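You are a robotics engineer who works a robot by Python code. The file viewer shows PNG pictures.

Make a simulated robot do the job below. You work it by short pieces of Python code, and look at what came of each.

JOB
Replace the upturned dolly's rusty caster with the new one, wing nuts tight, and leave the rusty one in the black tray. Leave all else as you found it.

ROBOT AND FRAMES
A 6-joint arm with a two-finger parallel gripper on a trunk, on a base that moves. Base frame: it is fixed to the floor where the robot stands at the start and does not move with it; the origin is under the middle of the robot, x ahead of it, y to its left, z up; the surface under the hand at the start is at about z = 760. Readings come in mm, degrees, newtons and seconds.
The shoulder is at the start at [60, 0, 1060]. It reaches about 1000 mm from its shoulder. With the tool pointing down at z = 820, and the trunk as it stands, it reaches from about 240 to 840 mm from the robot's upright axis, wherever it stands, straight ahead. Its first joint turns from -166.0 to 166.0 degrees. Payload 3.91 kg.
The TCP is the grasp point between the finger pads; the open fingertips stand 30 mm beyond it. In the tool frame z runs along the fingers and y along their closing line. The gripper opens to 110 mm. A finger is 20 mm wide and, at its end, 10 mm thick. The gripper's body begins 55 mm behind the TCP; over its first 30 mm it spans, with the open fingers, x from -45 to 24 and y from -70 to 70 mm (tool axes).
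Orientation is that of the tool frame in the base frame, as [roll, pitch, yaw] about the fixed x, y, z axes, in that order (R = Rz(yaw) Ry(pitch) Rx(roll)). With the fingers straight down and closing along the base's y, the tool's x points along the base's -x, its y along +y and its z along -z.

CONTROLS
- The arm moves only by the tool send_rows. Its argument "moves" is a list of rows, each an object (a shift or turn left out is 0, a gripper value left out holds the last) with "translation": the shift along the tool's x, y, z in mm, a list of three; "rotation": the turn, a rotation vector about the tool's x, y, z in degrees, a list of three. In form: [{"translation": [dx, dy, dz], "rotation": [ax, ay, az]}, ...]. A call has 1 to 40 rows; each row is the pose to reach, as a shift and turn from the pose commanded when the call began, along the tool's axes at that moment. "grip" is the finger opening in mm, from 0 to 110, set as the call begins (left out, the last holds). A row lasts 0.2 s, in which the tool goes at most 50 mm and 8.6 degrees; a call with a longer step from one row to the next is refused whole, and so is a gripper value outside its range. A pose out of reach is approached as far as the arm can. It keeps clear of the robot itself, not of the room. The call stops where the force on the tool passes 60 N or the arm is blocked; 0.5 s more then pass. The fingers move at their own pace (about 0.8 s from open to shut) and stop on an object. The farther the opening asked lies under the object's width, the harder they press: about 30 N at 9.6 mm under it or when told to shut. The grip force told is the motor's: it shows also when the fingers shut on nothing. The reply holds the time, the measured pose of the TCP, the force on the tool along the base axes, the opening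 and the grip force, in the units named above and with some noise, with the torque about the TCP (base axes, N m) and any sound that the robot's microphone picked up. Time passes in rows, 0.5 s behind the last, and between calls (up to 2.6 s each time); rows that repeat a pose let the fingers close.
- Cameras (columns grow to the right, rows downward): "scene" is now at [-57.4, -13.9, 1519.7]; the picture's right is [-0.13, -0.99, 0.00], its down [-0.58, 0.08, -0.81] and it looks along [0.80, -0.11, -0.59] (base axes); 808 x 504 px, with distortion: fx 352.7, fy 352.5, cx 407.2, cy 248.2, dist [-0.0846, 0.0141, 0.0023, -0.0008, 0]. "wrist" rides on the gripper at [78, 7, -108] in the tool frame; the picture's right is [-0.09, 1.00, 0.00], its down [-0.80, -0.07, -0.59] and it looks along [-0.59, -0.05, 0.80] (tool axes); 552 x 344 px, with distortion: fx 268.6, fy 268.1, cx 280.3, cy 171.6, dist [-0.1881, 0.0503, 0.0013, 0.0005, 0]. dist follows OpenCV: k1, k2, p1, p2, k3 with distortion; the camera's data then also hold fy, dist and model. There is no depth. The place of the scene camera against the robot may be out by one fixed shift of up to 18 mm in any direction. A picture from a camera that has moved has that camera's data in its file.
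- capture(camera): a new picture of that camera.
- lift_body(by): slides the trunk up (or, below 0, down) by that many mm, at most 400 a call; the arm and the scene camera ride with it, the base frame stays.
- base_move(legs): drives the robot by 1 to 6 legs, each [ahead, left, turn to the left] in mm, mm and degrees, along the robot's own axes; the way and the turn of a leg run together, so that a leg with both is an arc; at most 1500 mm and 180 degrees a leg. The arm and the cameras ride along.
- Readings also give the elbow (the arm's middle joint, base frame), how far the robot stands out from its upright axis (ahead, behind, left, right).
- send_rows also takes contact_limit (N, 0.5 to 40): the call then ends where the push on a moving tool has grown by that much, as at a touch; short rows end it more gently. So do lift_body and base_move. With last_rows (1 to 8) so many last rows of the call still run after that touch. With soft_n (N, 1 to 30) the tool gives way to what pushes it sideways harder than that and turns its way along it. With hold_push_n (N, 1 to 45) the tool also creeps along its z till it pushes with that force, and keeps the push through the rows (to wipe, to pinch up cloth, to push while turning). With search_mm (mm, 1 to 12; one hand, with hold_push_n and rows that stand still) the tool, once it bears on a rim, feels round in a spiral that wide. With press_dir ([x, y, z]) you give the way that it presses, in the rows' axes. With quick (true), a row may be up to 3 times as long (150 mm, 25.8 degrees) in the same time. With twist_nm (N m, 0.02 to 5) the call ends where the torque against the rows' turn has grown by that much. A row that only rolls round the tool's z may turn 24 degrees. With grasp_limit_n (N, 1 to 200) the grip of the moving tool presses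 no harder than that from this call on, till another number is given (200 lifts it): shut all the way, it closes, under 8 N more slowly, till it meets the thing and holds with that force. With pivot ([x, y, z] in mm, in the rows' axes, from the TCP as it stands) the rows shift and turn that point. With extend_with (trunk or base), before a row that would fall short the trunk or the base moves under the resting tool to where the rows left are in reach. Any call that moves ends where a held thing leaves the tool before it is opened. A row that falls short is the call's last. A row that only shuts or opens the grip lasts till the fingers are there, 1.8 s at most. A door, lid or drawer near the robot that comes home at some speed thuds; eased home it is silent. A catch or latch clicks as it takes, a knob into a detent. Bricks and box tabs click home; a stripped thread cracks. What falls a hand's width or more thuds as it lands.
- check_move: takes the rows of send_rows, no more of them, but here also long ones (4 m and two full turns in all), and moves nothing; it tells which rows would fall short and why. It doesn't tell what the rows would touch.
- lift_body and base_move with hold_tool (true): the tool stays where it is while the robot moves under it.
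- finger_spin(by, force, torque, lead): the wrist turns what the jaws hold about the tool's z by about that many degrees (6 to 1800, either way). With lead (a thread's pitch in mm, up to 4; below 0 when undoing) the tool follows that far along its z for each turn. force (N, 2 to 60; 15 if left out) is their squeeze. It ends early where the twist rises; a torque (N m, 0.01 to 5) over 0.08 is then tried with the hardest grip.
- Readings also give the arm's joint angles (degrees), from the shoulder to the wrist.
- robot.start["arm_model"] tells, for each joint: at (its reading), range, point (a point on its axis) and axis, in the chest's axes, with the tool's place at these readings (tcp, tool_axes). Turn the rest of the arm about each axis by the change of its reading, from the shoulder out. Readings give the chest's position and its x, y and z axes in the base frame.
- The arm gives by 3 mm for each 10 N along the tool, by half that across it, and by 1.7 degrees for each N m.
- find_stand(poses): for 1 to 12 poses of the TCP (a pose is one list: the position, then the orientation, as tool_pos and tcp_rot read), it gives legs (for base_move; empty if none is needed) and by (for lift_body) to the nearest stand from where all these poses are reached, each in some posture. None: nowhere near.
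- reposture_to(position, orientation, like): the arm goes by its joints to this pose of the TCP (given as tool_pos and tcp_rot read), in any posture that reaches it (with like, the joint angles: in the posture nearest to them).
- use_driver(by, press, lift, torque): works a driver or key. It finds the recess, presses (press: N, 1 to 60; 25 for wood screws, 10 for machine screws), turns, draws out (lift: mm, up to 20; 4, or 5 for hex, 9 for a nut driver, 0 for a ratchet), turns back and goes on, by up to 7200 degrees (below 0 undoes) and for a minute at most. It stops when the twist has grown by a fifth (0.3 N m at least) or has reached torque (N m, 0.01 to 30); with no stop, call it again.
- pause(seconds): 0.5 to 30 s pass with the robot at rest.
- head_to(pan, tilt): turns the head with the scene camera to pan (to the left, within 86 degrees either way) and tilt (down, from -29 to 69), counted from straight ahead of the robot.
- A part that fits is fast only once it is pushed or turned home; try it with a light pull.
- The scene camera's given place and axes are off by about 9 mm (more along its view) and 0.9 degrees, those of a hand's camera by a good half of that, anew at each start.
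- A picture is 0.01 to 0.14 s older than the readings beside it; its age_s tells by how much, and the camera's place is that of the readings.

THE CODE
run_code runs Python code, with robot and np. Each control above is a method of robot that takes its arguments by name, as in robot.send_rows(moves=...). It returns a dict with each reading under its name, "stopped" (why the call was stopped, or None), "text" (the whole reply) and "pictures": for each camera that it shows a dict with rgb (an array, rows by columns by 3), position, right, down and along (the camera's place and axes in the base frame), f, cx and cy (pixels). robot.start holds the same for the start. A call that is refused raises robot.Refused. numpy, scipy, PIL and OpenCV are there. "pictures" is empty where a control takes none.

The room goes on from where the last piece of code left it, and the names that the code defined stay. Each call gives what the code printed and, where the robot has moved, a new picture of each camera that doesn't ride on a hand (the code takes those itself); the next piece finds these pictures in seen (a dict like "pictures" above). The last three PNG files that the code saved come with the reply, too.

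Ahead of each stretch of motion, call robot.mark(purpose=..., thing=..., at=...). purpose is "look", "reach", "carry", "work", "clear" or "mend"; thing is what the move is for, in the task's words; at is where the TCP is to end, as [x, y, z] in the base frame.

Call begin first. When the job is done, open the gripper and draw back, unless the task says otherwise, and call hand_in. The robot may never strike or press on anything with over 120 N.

Request:
begin()

```text
The code runs in /workdir/runs/start0.
t: 0.0
tool_pos: [474.3, 172.2, 1047.8]
tcp_rot: [180.0, 0.0, 180.0]
ft_force: [-1.1, 0.9, -0.1]
torque: [-0.03, 0.05, 0.01]
opening: 110.0
grip_force: 0.1
joint angles: [-30.9, 26.7, 0.0, 91.2, 0.0, 62.0, 30.9]
elbow: [189.1, 80.2, 1468.9]
trunk travel left (down, up): [-475.0, 65.0]
robot x, y, heading: [-0.9, 2.8, 0.2]
stands out: [524.0, 280.0, 283.0, 280.0]
chest position: [0.4, 1.4, 1060.3]
chest axes: [[1.0, 0.0, -0.0008], [0.0, 1.0, -0.0007], [0.0008, 0.0007, 1.0]]
head pan, tilt: [-7.6, 36.0]
at 0 s; pictures: scene
```

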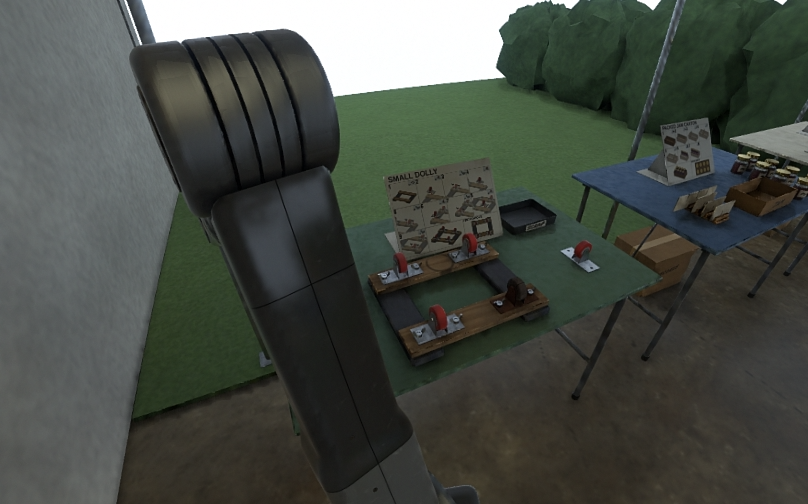

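```python
from PIL import Image
import cv2, json
print(robot.start.keys())
for k,v in robot.start.items():
    if k!='pictures': print(k, v)
sc=robot.start['pictures']['scene']
print({k:v for k,v in sc.items() if k!='rgb'})
def crop(p,box,scale,name):
    im=Image.fromarray(p['rgb']).crop(box)
    im=im.resize((int(im.width*scale),int(im.height*scale)),Image.BICUBIC); im.save(name)
crop(sc,(350,140,670,400),4,'a.png')
r=robot.capture(camera='wrist')
print(r['text'])
w=r['pictures']['wrist']
print({k:v for k,v in w.items() if k!='rgb'})
crop(w,(0,0,552,344),2,'b.png')
```

```text
dict_keys(['stopped', 'text', 't', 'tool_pos', 'tcp_rot', 'ft_force', 'torque', 'opening', 'grip_force', 'joint angles', 'elbow', 'trunk travel left (down, up)', 'robot x, y, heading', 'stands out', 'chest position', 'chest axes', 'head pan, tilt', 'pictures', 'arm_model'])
stopped None
text t: 0.0
tool_pos: [474.3, 172.2, 1047.8]
tcp_rot: [180.0, 0.0, 180.0]
ft_force: [-1.1, 0.9, -0.1]
torque: [-0.03, 0.05, 0.01]
opening: 110.0
grip_force: 0.1
joint angles: [-30.9, 26.7, 0.0, 91.2, 0.0, 62.0, 30.9]
elbow: [189.1, 80.2, 1468.9]
trunk travel left (down, up): [-475.0, 65.0]
robot x, y, heading: [-0.9, 2.8, 0.2]
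stands out: [524.0, 280.0, 283.0, 280.0]
chest position: [0.4, 1.4, 1060.3]
chest axes: [[1.0, 0.0, -0.0008], [0.0, 1.0, -0.0007], [0.0008, 0.0007, 1.0]]
head pan, tilt: [-7.6, 36.0]
t 0.0
tool_pos [474.3, 172.2, 1047.8]
tcp_rot [180.0, 0.0, 180.0]
ft_force [-1.1, 0.9, -0.1]
torque [-0.03, 0.05, 0.01]
opening 110.0
grip_force 0.1
joint angles [-30.9, 26.7, 0.0, 91.2, 0.0, 62.0, 30.9]
elbow [189.1, 80.2, 1468.9]
trunk travel left (down, up) [-475.0, 65.0]
robot x, y, heading [-0.9, 2.8, 0.2]
stands out [524.0, 280.0, 283.0, 280.0]
chest position [0.4, 1.4, 1060.3]
chest axes [[1.0, 0.0, -0.0008], [0.0, 1.0, -0.0007], [0.0008, 0.0007, 1.0]]
head pan, tilt [-7.6, 36.0]
arm_model {'at': [-30.93, 26.74, 0.0, 91.23, 0.0, 62.04, 30.93], 'range': [[-164.0, 164.0], [-84.0, 118.0], [0.0, 0.0], [2.0, 152.0], [-164.0, 164.0], [-115.0, 115.0], [-172.0, 172.0]], 'point': [[59.3, -0.6, -179.8], [59.2, -0.7, 0.2], [108.9, 29.1, 115.4], [186.6, 75.5, 406.8], [253.8, 115.9, 308.7], [472.8, 171.2, 194.1], [472.8, 171.3, 124.1]], 'axis': [[0.0008, 0.0007, -1.0], [-0.5141, 0.8578, 0.0002], [0.0, 0.0, 0.0], [-0.5141, 0.8578, 0.0002], [0.7579, 0.4543, -0.4681], [-0.5141, 0.8578, 0.0002], [0.0007, 0.0006, -1.0]], 'slides': [False, False, False, False, False, False, False], 'tcp': [472.9, 171.4, -10.9], 'tool_axes': [[-1.0, -0.0001, -0.0007], [-0.0001, 1.0, 0.0006], [0.0007, 0.0006, -1.0]]}
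{'position': array([ -57.4,  -13.9, 1519.7]), 'right': array([-1.322e-01, -9.912e-01,  7.000e-04]), 'down': array([-0.5826,  0.0771, -0.8091]), 'along': array([ 0.802 , -0.1074, -0.5876]), 'f': 352.7, 'cx': 407.2, 'cy': 248.2, 'fy': 352.5, 'dist': array([-0.0846,  0.0141,  0.0023, -0.0008,  0.    ]), 'model': 'radial', 'age_s': 0.05}
taken
{'position': array([ 397.1,  180.6, 1157.1]), 'right': array([ 8.85e-02,  9.96e-01, -2.00e-04]), 'down': array([ 0.8022, -0.0712,  0.5928]), 'along': array([ 0.5904, -0.0526, -0.8054]), 'f': 268.6, 'cx': 280.3, 'cy': 171.6, 'fy': 268.1, 'dist': array([-0.1881,  0.0503,  0.0013,  0.0005,  0.    ]), 'model': 'radial', 'age_s': 0.049}
at 0 s; pictures: a.png, b.png
```

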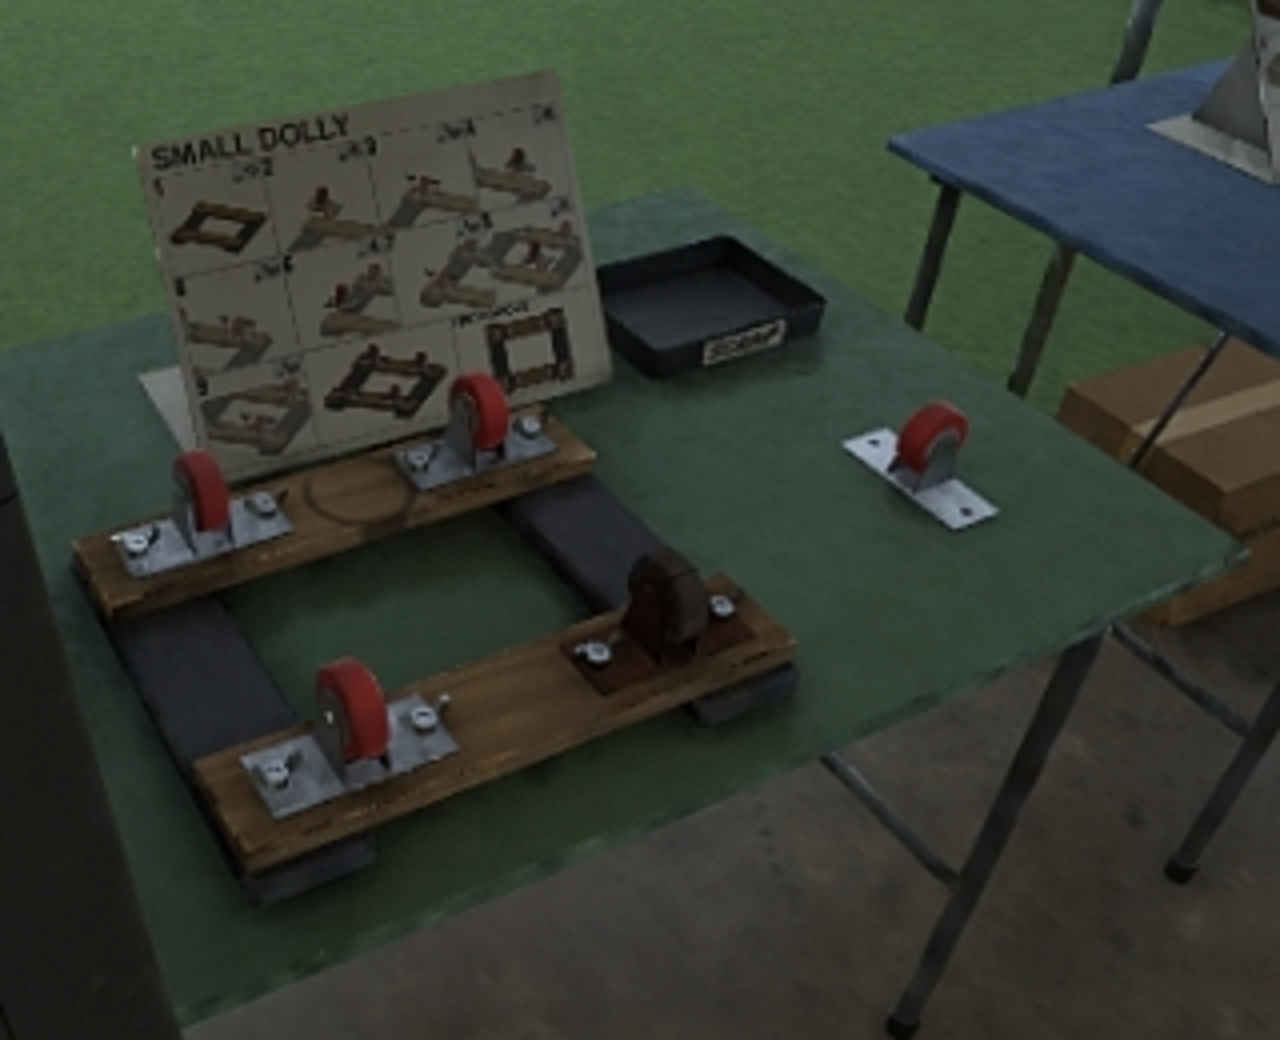

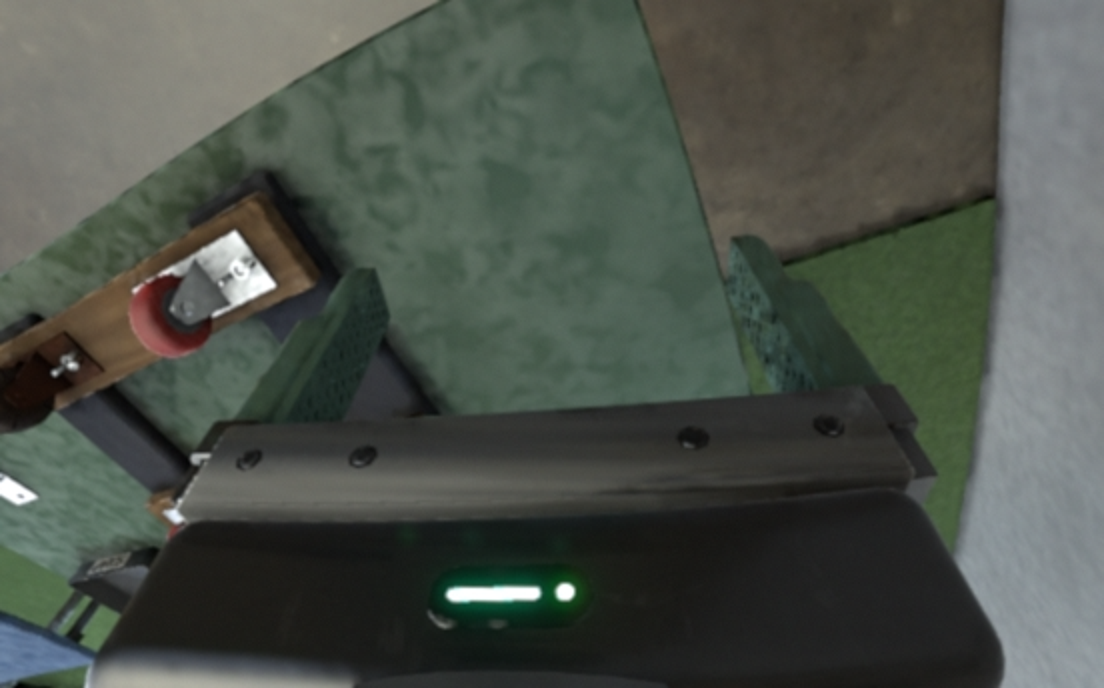

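```python
from scipy.spatial.transform import Rotation as Rot, Slerp
np.set_printoptions(precision=2,suppress=True,linewidth=160)
def K(p): return np.array([[p['f'],0,p['cx']],[0,p.get('fy',p['f']),p['cy']],[0,0,1.]])
def Rc(p):
    M=np.array([p['right'],p['down'],p['along']]).T
    u,s,vt=np.linalg.svd(M); return u@vt
def ray(p,uv):
    n=cv2.undistortPointsIter(np.array([[uv]],float),K(p),np.array(p['dist'],float),None,None,(3,100,1e-9))[0,0]
    d=Rc(p)@np.array([n[0],n[1],1.]); return np.array(p['position'],float),d/np.linalg.norm(d)
def onz(p,uv,z):
    o,d=ray(p,uv); return o+d*(z-o[2])/d[2]
def proj(p,P):
    P=np.atleast_2d(np.array(P,float)); c=(P-p['position'])@Rc(p)
    return cv2.projectPoints(c,np.zeros(3),np.zeros(3),K(p),np.array(p['dist'],float))[0][:,0]
def tri(obs):
    A=np.zeros((3,3));b=np.zeros(3);rs=[]
    for p,uv in obs:
        o,d=ray(p,uv);M=np.eye(3)-np.outer(d,d);A+=M;b+=M@o;rs.append((o,M))
    x=np.linalg.solve(A,b); return x,[round(float(np.linalg.norm(M@(x-o))),2) for o,M in rs]
def S(u,v): return (350+(u+.5)/4-.5,140+(v+.5)/4-.5)
def W(u,v): return ((u+.5)/2-.5,(v+.5)/2-.5)
w0=w; sc0=sc
print('nutA rusty',tri([(sc,S(597,652)),(w,W(68,363))]))
print('nut left',tri([(sc,S(276,772)),(w,W(239,270))]))
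print('plate corner',tri([(sc,S(277,818)),(w,W(237,230))]))
print('plate corner',tri([(sc,S(241,756)),(w,W(276,287))]))
print('newplate corner',tri([(sc,S(842,444)),(w,W(37,497))]))
for n,uv,z in [('nutA',(597,652),810),('nutB',(722,606),810),('new hole1',(875,442),763),('new hole2',(965,511),763),('newwheeltop',(935,412),830),
  ('tray1',(655,350),795),('tray2',(826,301),795),('tray3',(725,236),795),('tablecorner',(1250,552),760),('table edge',(185,1030),760),('table far',(685,185),760),
  ('boardc',(247,860),800),('boardc',(795,640),800),('boardc',(722,574),800),('boardc',(195,762),800),('sheet',(610,380),760),('sheet',(205,485),760),('farboard',(595,455),800)]:
    print(n,onz(sc,S(*uv),z))
crop(sc,(380,150,510,265),9,'a.png')
crop(sc,(480,265,560,325),14,'b.png')
crop(w,(0,90,180,270),6,'c.png')
```

```text
nutA rusty (array([ 662.06, -391.17,  762.94]), [0.9, 0.9])
nut left (array([ 585.71, -131.9 ,  752.72]), [1.59, 1.59])
plate corner (array([ 553.02, -126.84,  741.42]), [3.4, 3.4])
plate corner (array([ 614.78, -111.3 ,  739.07]), [1.89, 1.89])
newplate corner (array([ 977.2 , -773.53,  694.26]), [2.55, 2.55])
nutA [ 616.18 -367.24  810.  ]
nutB [ 649.16 -476.34  810.  ]
new hole1 [ 886.19 -741.48  763.  ]
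new hole2 [ 780.21 -771.03  763.  ]
newwheeltop [ 837.29 -753.48  830.  ]
tray1 [1015.41 -569.98  795.  ]
tray2 [1083.36 -783.62  795.  ]
tray3 [1230.19 -737.1   795.  ]
tablecorner [ 696.52 -999.08  760.  ]
table edge [395.91 -48.33 760.  ]
table far [1425.71 -778.29  760.  ]
boardc [481.11 -96.69 800.  ]
boardc [ 616.78 -522.03  800.  ]
boardc [ 693.49 -497.69  800.  ]
boardc [563.31 -73.76 800.  ]
sheet [1020.57 -531.92  760.  ]
sheet [ 907.59 -120.87  760.  ]
farboard [ 854.2  -451.17  800.  ]
at 0 s; pictures: a.png, b.png, c.png
```

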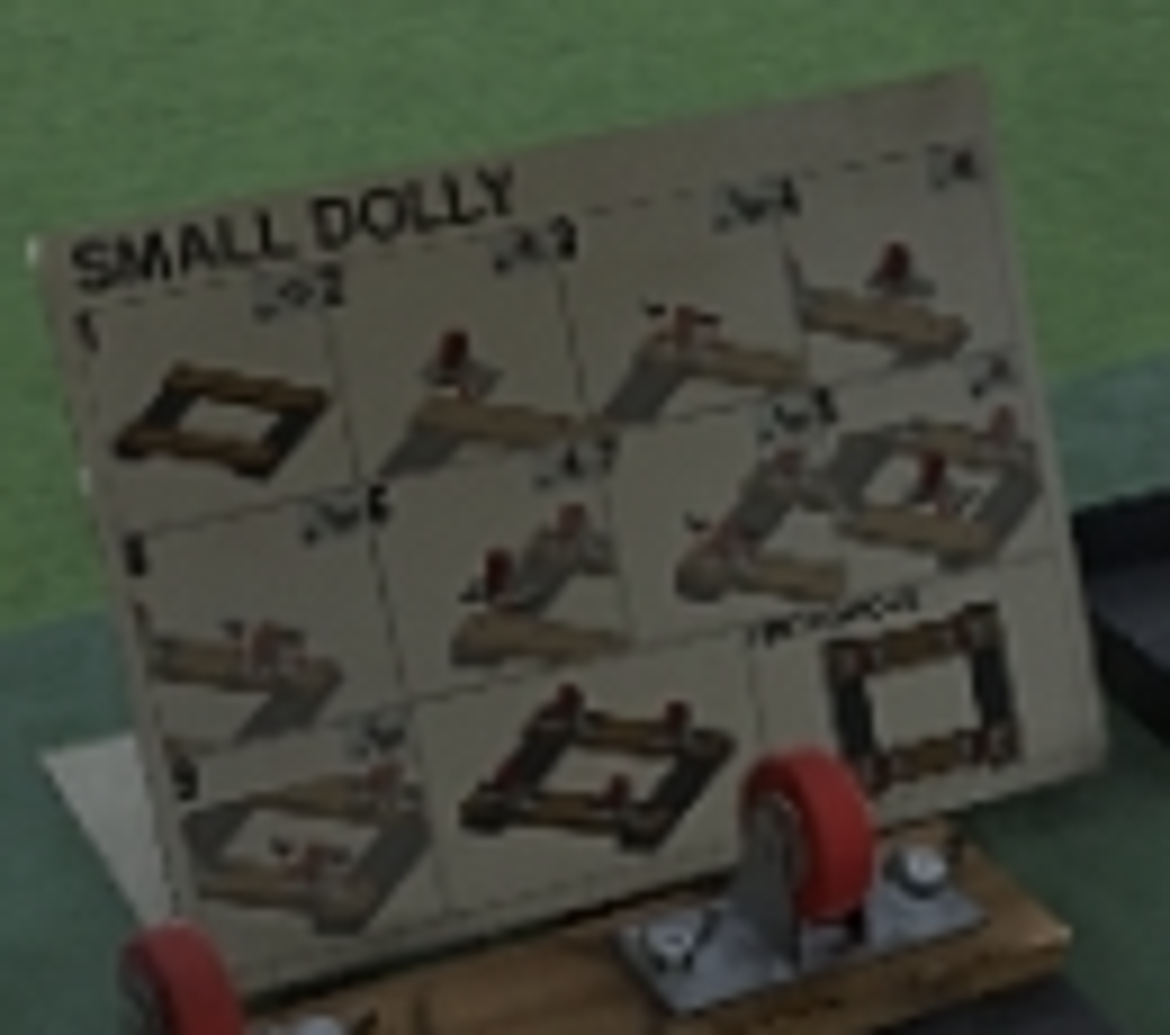

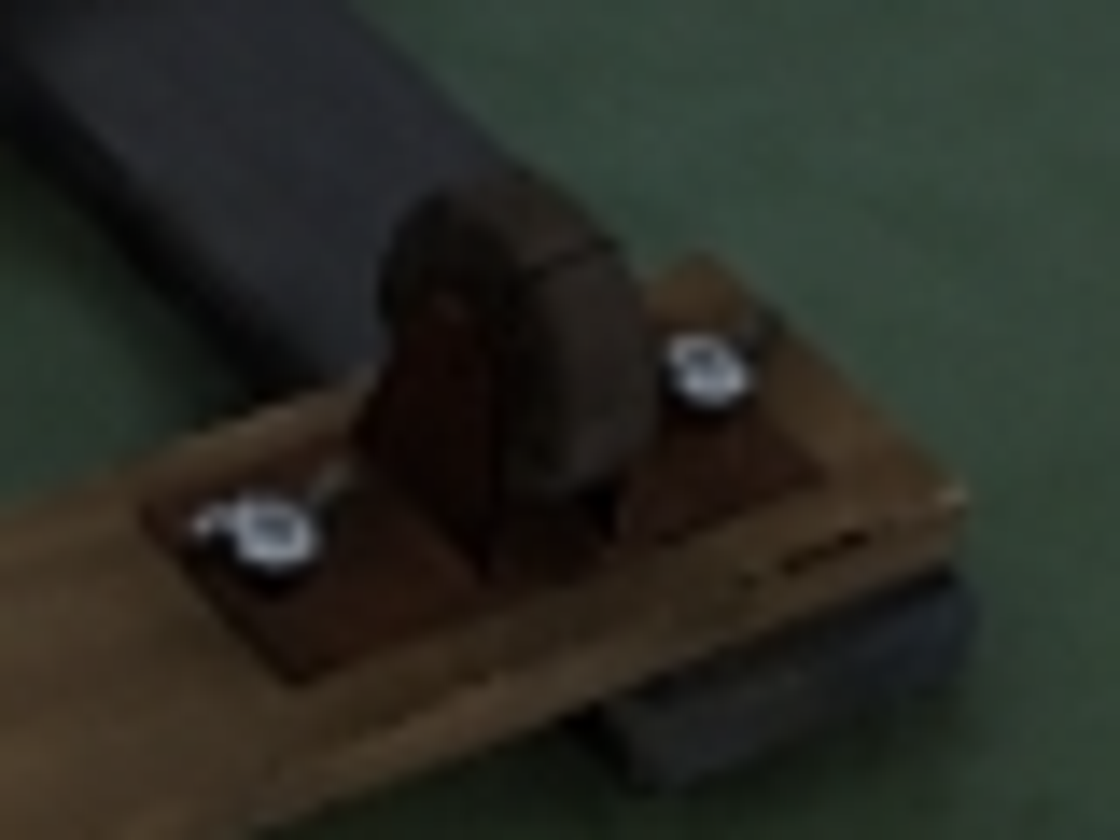

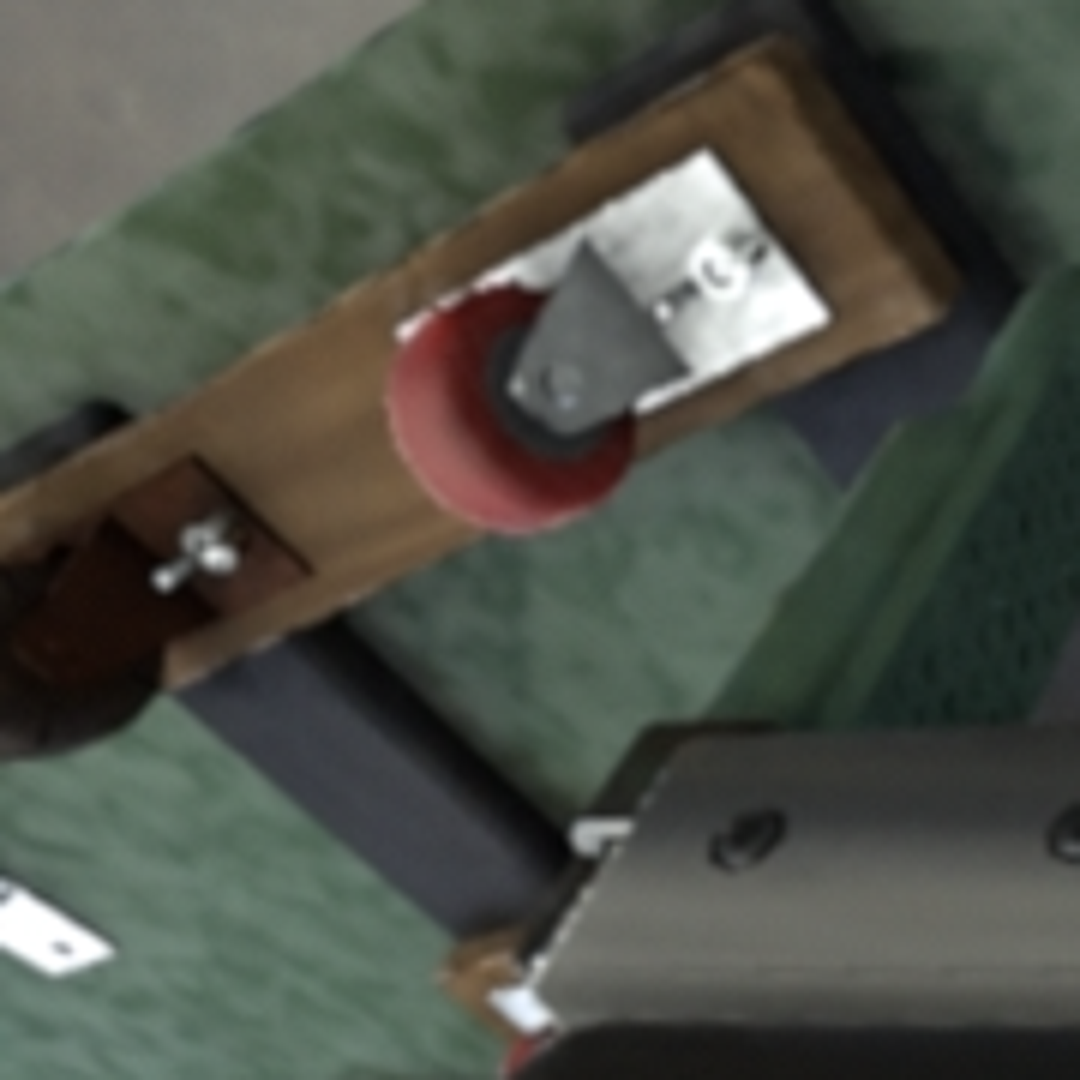

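```python
a=np.radians(17.5); nn=np.array([np.cos(a),np.sin(a),0]); tt=np.array([np.sin(a),-np.cos(a),0])
def nt(P): return np.array([P@nn,P@tt,P[2]])
print('foot R',nt(onz(sc,(575,398),0)),'foot L',nt(onz(sc,(298,434),0)))
for zt in (760,720):
  print(zt)
  for n,uv,z in [('nutA',(597,652),50),('nutB',(722,606),50),('new hole1',(875,442),3),('new hole2',(965,511),3),
  ('tray1',(655,350),35),('tray1b',(657,378),0),('tray2',(826,301),35),('tray3',(725,236),35),('tablecorner',(1250,552),0),('table edge',(185,1030),0),('table far',(685,185),0),('sheet',(610,380),0)]:
    print('  ',n,nt(onz(sc,S(*uv),z+zt)))
  for uv in [(440,3),(240,118),(3,272),(637,3),(720,270)]:
    print('  wrist edge',nt(onz(w,W(*uv),zt)))
im=Image.fromarray((255*(sc['rgb']/255.)**0.6).astype(np.uint8)).resize((1616,1008),Image.BICUBIC); im.save('a.png')
print(robot.find_stand(poses=[[616,-367,830,180,0,197],[649,-476,830,180,0,197],[833,-756,830,180,0,107],[1120,-650,850,180,0,197],[1120,-650,920,180,0,197]]))
```

```text
foot R [ 409.52 1093.61    0.  ] foot L [ 799.14 -121.48    0.  ]
760
   nutA [477.23 535.53 810.  ]
   nutB [475.88 649.5  810.  ]
   new hole1 [622.21 973.64 763.  ]
   new hole2 [512.25 969.96 763.  ]
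   tray1 [797.02 848.94 795.  ]
   tray1b [796.71 858.87 760.  ]
   tray2 [ 797.58 1073.13  795.  ]
   tray3 [ 951.6  1072.91  795.  ]
   tablecorner [ 363.86 1162.29  760.  ]
   table edge [363.05 165.14 760.  ]
   table far [1125.69 1170.99  760.  ]
   sheet [813.38 814.19 760.  ]
  wrist edge [410.87  25.51 760.  ]
  wrist edge [411.09 203.13 760.  ]
  wrist edge [407.32 536.43 760.  ]
  wrist edge [462.41 -94.94 760.  ]
  wrist edge [682.69 -95.02 760.  ]
720
   nutA [507.45 565.94 770.  ]
   nutB [506.02 686.33 770.  ]
   new hole1 [ 658.21 1025.32  723.  ]
   new hole2 [ 542.44 1021.44  723.  ]
   tray1 [844.26 896.02 755.  ]
   tray1b [841.76 904.3  720.  ]
   tray2 [ 844.86 1132.58  755.  ]
   tray3 [1007.38 1132.35  755.  ]
   tablecorner [ 386.12 1223.69  720.  ]
   table edge [385.27 174.05 720.  ]
   table far [1188.06 1232.86  720.  ]
   sheet [859.31 857.27 720.  ]
  wrist edge [408.64  33.4  720.  ]
  wrist edge [408.89 228.92 720.  ]
  wrist edge [404.73 595.78 720.  ]
  wrist edge [465.36 -99.19 720.  ]
  wrist edge [707.84 -99.27 720.  ]
{'stopped': None, 'text': 'legs: [[450.0, -675.0, 0.0]]\nby: 0.0', 'legs': [[450.0, -675.0, 0.0]], 'by': 0.0, 'pictures': {}}
at 0 s; pictures: scene, a.png
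```

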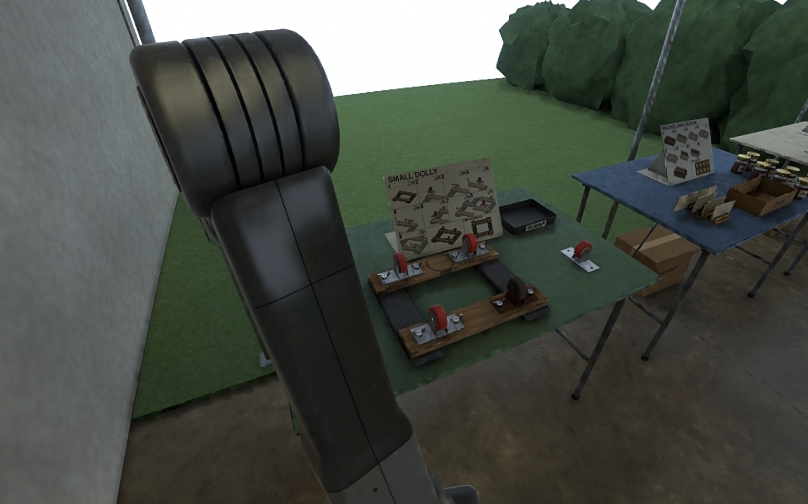

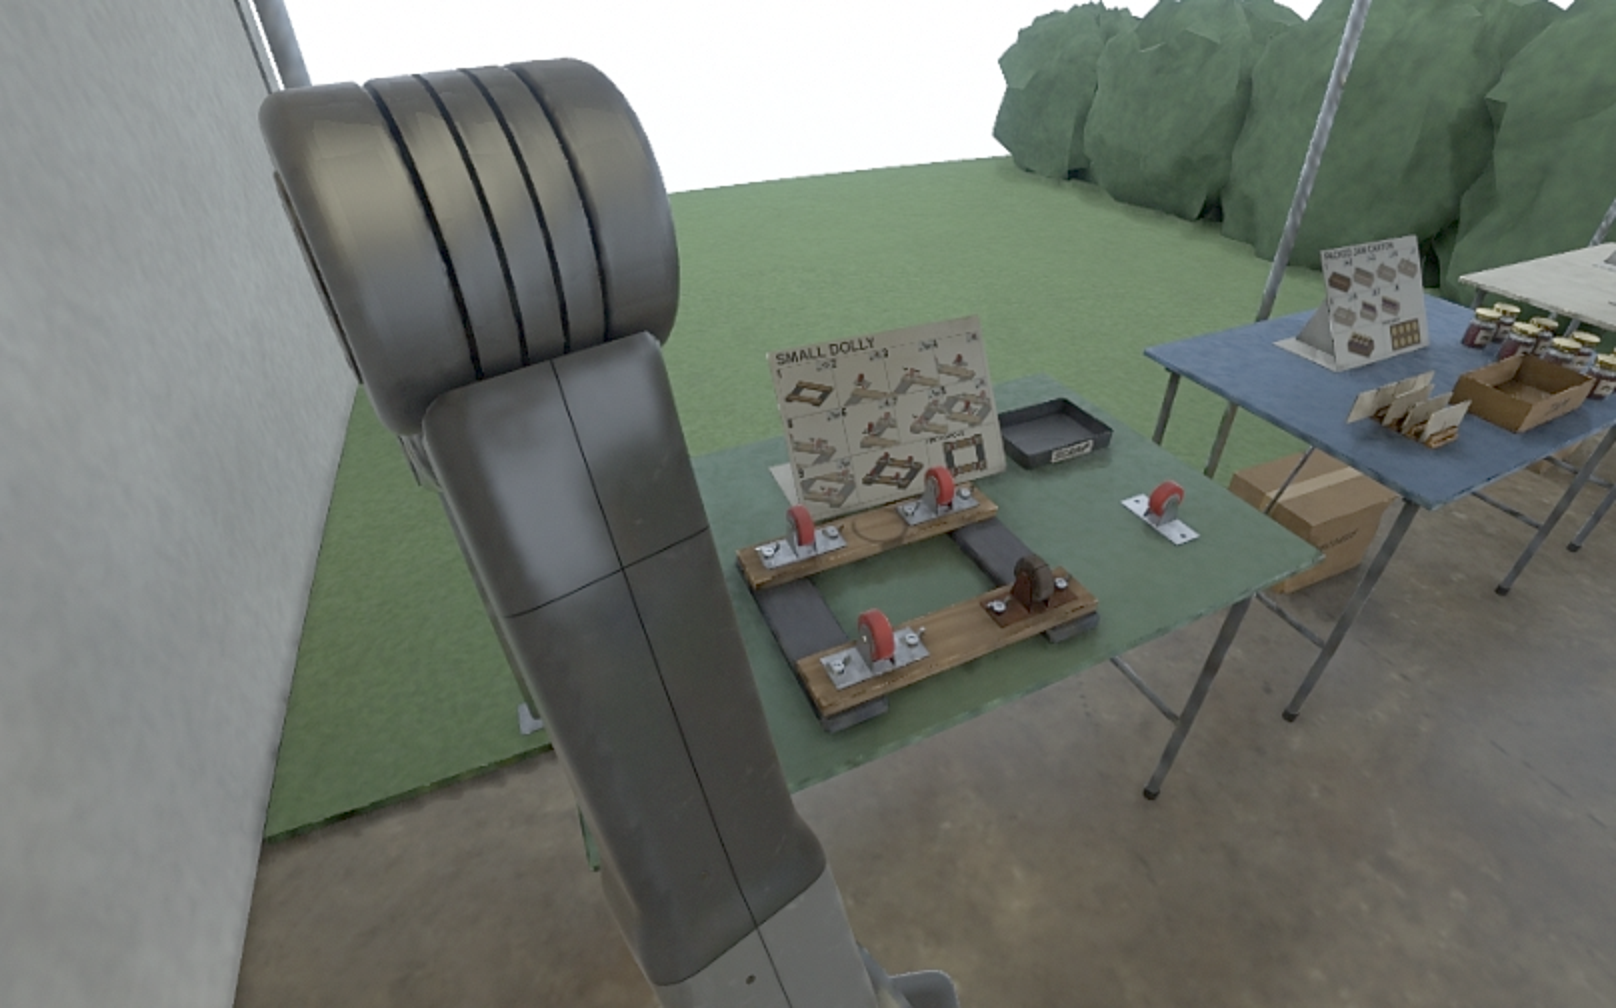

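```python
def gam(rgb,g=0.7): return (255*(rgb/255.)**g).astype(np.uint8)
def crop(p,box,scale,name,g=0.75):
    im=Image.fromarray(gam(p['rgb'],g)).crop(box)
    im=im.resize((int(im.width*scale),int(im.height*scale)),Image.BICUBIC); im.save(name)
robot.mark(purpose='look',thing='floor on the way to the dolly',at=[474,172,1048])
r=robot.head_to(pan=-65,tilt=62); print(r['text'])
```

```text
t: 1.7
tool_pos: [474.0, 172.0, 1048.2]
tcp_rot: [-179.9, -0.1, 180.0]
ft_force: [0.2, 0.2, 0.6]
torque: [0.04, -0.01, 0.0]
opening: 110.0
grip_force: 0.0
joint angles: [-30.9, 26.7, 0.0, 91.2, 0.0, 62.1, 30.9]
elbow: [186.7, 76.9, 1465.8]
trunk travel left (down, up): [-475.0, 65.0]
robot x, y, heading: [-0.9, 2.8, 0.2]
stands out: [524.0, 280.0, 283.0, 280.0]
chest position: [0.4, 1.4, 1060.3]
chest axes: [[1.0, 0.0, -0.0007], [0.0, 1.0, -0.0006], [0.0007, 0.0006, 1.0]]
head pan, tilt: [-65.1, 62.0]
at 2 s; pictures: scene
```

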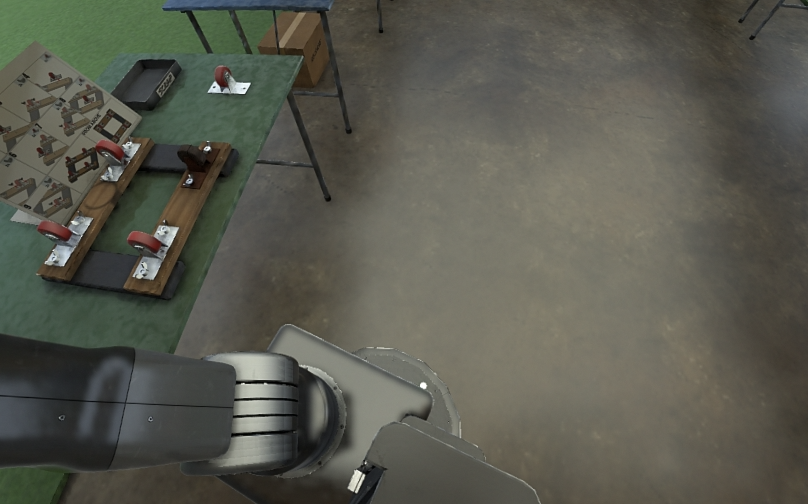

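```python
sc1=seen['scene']; print({k:v for k,v in sc1.items() if k!='rgb'})
for z in (700,780,860):
    print(z,onz(sc1,(286,322),z),onz(sc1,(436,394),z),onz(sc1,(216,476),z))
print('foot',nt(onz(sc1,(328,200),0)))
for z in (760,720,690):
    print(z,[nt(onz(sc1,uv,z)) for uv in [(302,57),(174,352),(65,476),(189,181)]])
crop(sc1,(0,30,320,320),4,'a.png')
```

```text
{'position': array([-135.7,  -70.5, 1475.6]), 'right': array([-0.91, -0.42,  0.  ]), 'down': array([-0.37,  0.8 , -0.47]), 'along': array([ 0.2 , -0.43, -0.88]), 'f': 352.7, 'cx': 407.2, 'cy': 248.2, 'fy': 352.5, 'dist': array([-0.08,  0.01,  0.  , -0.  ,  0.  ]), 'model': 'radial', 'age_s': 0.046}
700 [ 206.52 -157.24  700.  ] [-160.2  -160.74  700.  ] [162.27 162.13 700.  ]
780 [ 171.22 -148.3   780.  ] [-157.67 -151.44  780.  ] [131.54 138.13 780.  ]
860 [ 135.92 -139.35  860.  ] [-155.14 -142.13  860.  ] [100.8  114.14 860.  ]
foot [ 389.64 1030.04    0.  ]
760 [array([ 346.88, 1087.57,  760.  ]), array([342.68, 102.08, 760.  ]), array([ 461.54, -147.46,  760.  ]), array([499.53, 530.17, 760.  ])]
720 [array([ 374.69, 1146.89,  720.  ]), array([370.25, 106.3 , 720.  ]), array([ 495.76, -157.18,  720.  ]), array([535.87, 558.32, 720.  ])]
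690 [array([ 395.55, 1191.37,  690.  ]), array([390.94, 109.48, 690.  ]), array([ 521.42, -164.47,  690.  ]), array([563.13, 579.44, 690.  ])]
at 2 s; pictures: a.png
```

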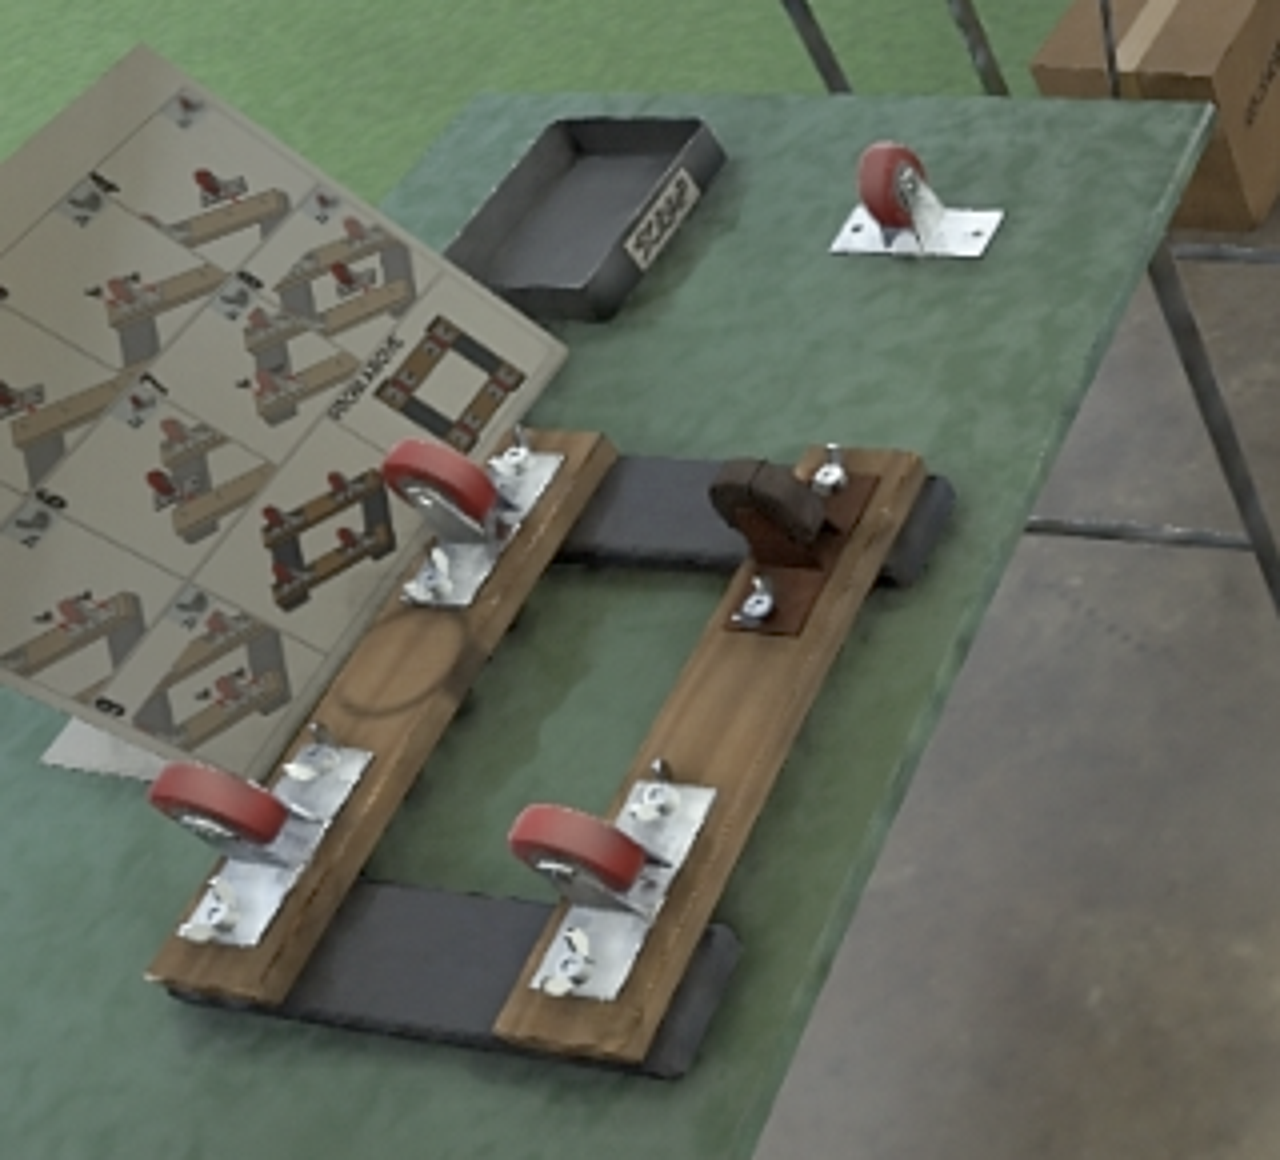

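```python
robot.mark(purpose='reach',thing="rusty caster's wing nuts",at=list(599*nn+618*tt+[0,0,1048]))
r=robot.base_move(legs=[[245,-765,17.3]]); print(r['text'])
r=robot.head_to(pan=-5,tilt=50); print(r['text'])
st=r
w1=robot.capture(camera='wrist')['pictures']['wrist']
crop(w1,(0,0,552,344),2.5,'a.png')
```

```text
t: 6.0
tool_pos: [758.0, -419.9, 1048.3]
tcp_rot: [-179.9, -0.2, -163.6]
ft_force: [-0.2, 0.1, -0.2]
torque: [0.01, 0.02, 0.0]
opening: 110.0
grip_force: 0.0
joint angles: [-30.9, 26.8, 0.0, 91.1, 0.0, 62.1, 30.9]
elbow: [511.5, -594.5, 1466.6]
trunk travel left (down, up): [-475.0, 65.0]
robot x, y, heading: [353.0, -720.3, 16.4]
stands out: [524.0, 280.0, 283.0, 280.0]
chest position: [351.0, -718.7, 1060.3]
chest axes: [[0.9599, 0.2805, -0.0007], [-0.2805, 0.9599, -0.001], [0.0004, 0.0011, 1.0]]
head pan, tilt: [-65.1, 62.0]
t: 7.7
tool_pos: [758.1, -420.3, 1048.3]
tcp_rot: [-179.9, -0.2, -163.6]
ft_force: [-1.5, 0.8, 0.2]
torque: [0.02, 0.01, -0.01]
opening: 110.0
grip_force: 0.1
joint angles: [-30.9, 26.8, 0.0, 91.1, 0.0, 62.1, 30.9]
elbow: [511.5, -594.5, 1466.6]
trunk travel left (down, up): [-475.0, 65.0]
robot x, y, heading: [353.0, -720.4, 16.4]
stands out: [524.0, 280.0, 283.0, 280.0]
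chest position: [351.1, -719.1, 1060.3]
chest axes: [[0.9599, 0.2804, -0.0008], [-0.2804, 0.9599, -0.0007], [0.0005, 0.0008, 1.0]]
head pan, tilt: [-5.0, 50.0]
at 8 s; pictures: scene, a.png
```

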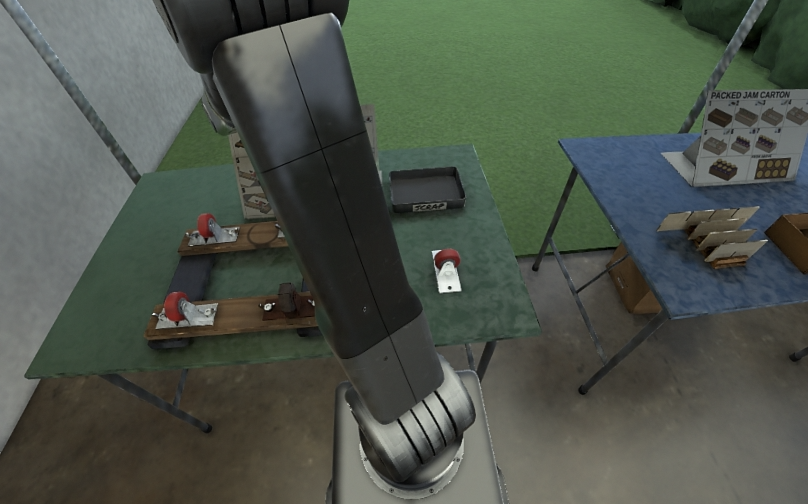

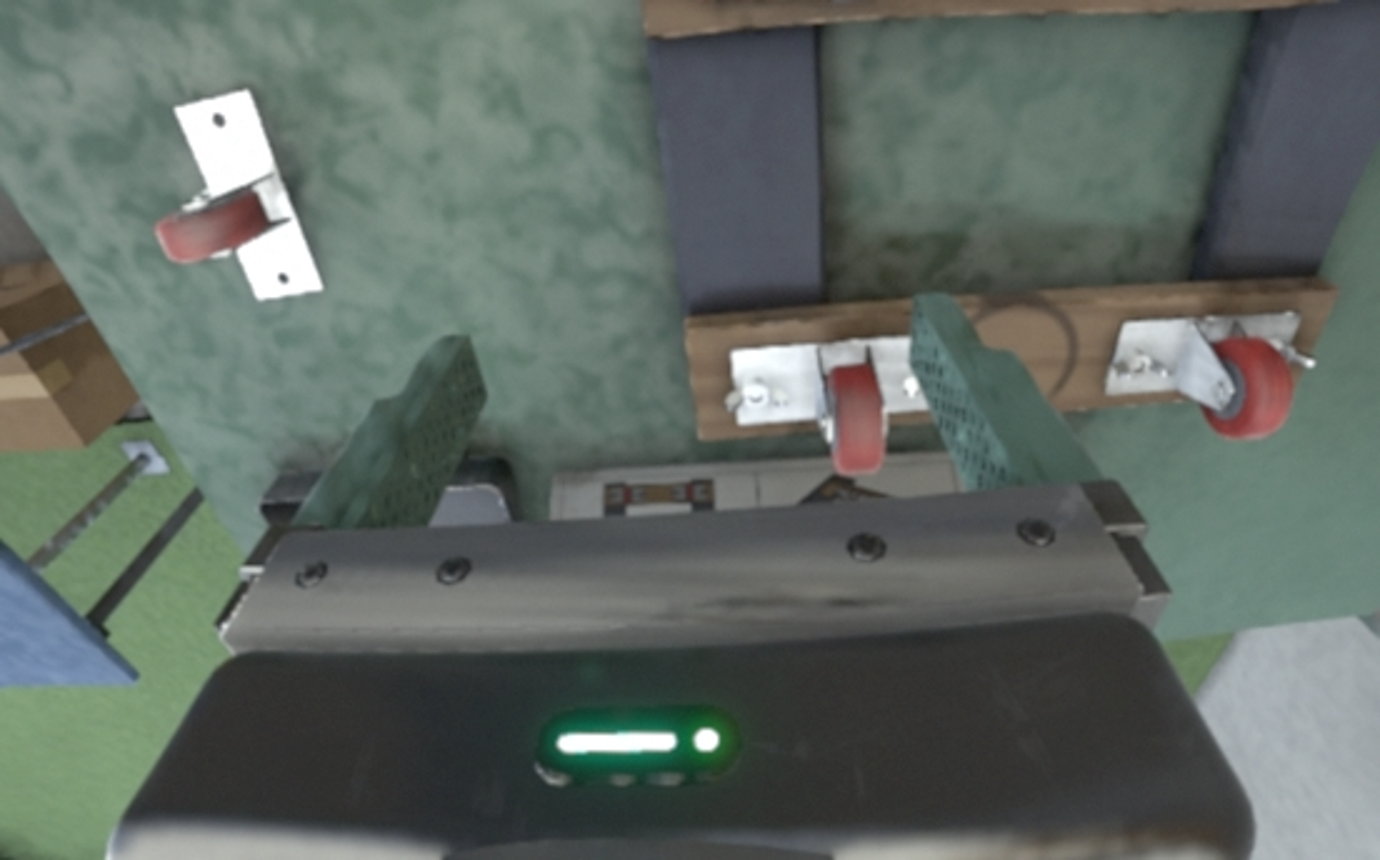

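```python
sc2=seen['scene']
crop(sc2,(130,200,330,360),6,'a.png')
crop(sc2,(380,140,560,340),5,'b.png')
```

```text
at 8 s; pictures: a.png, b.png
```

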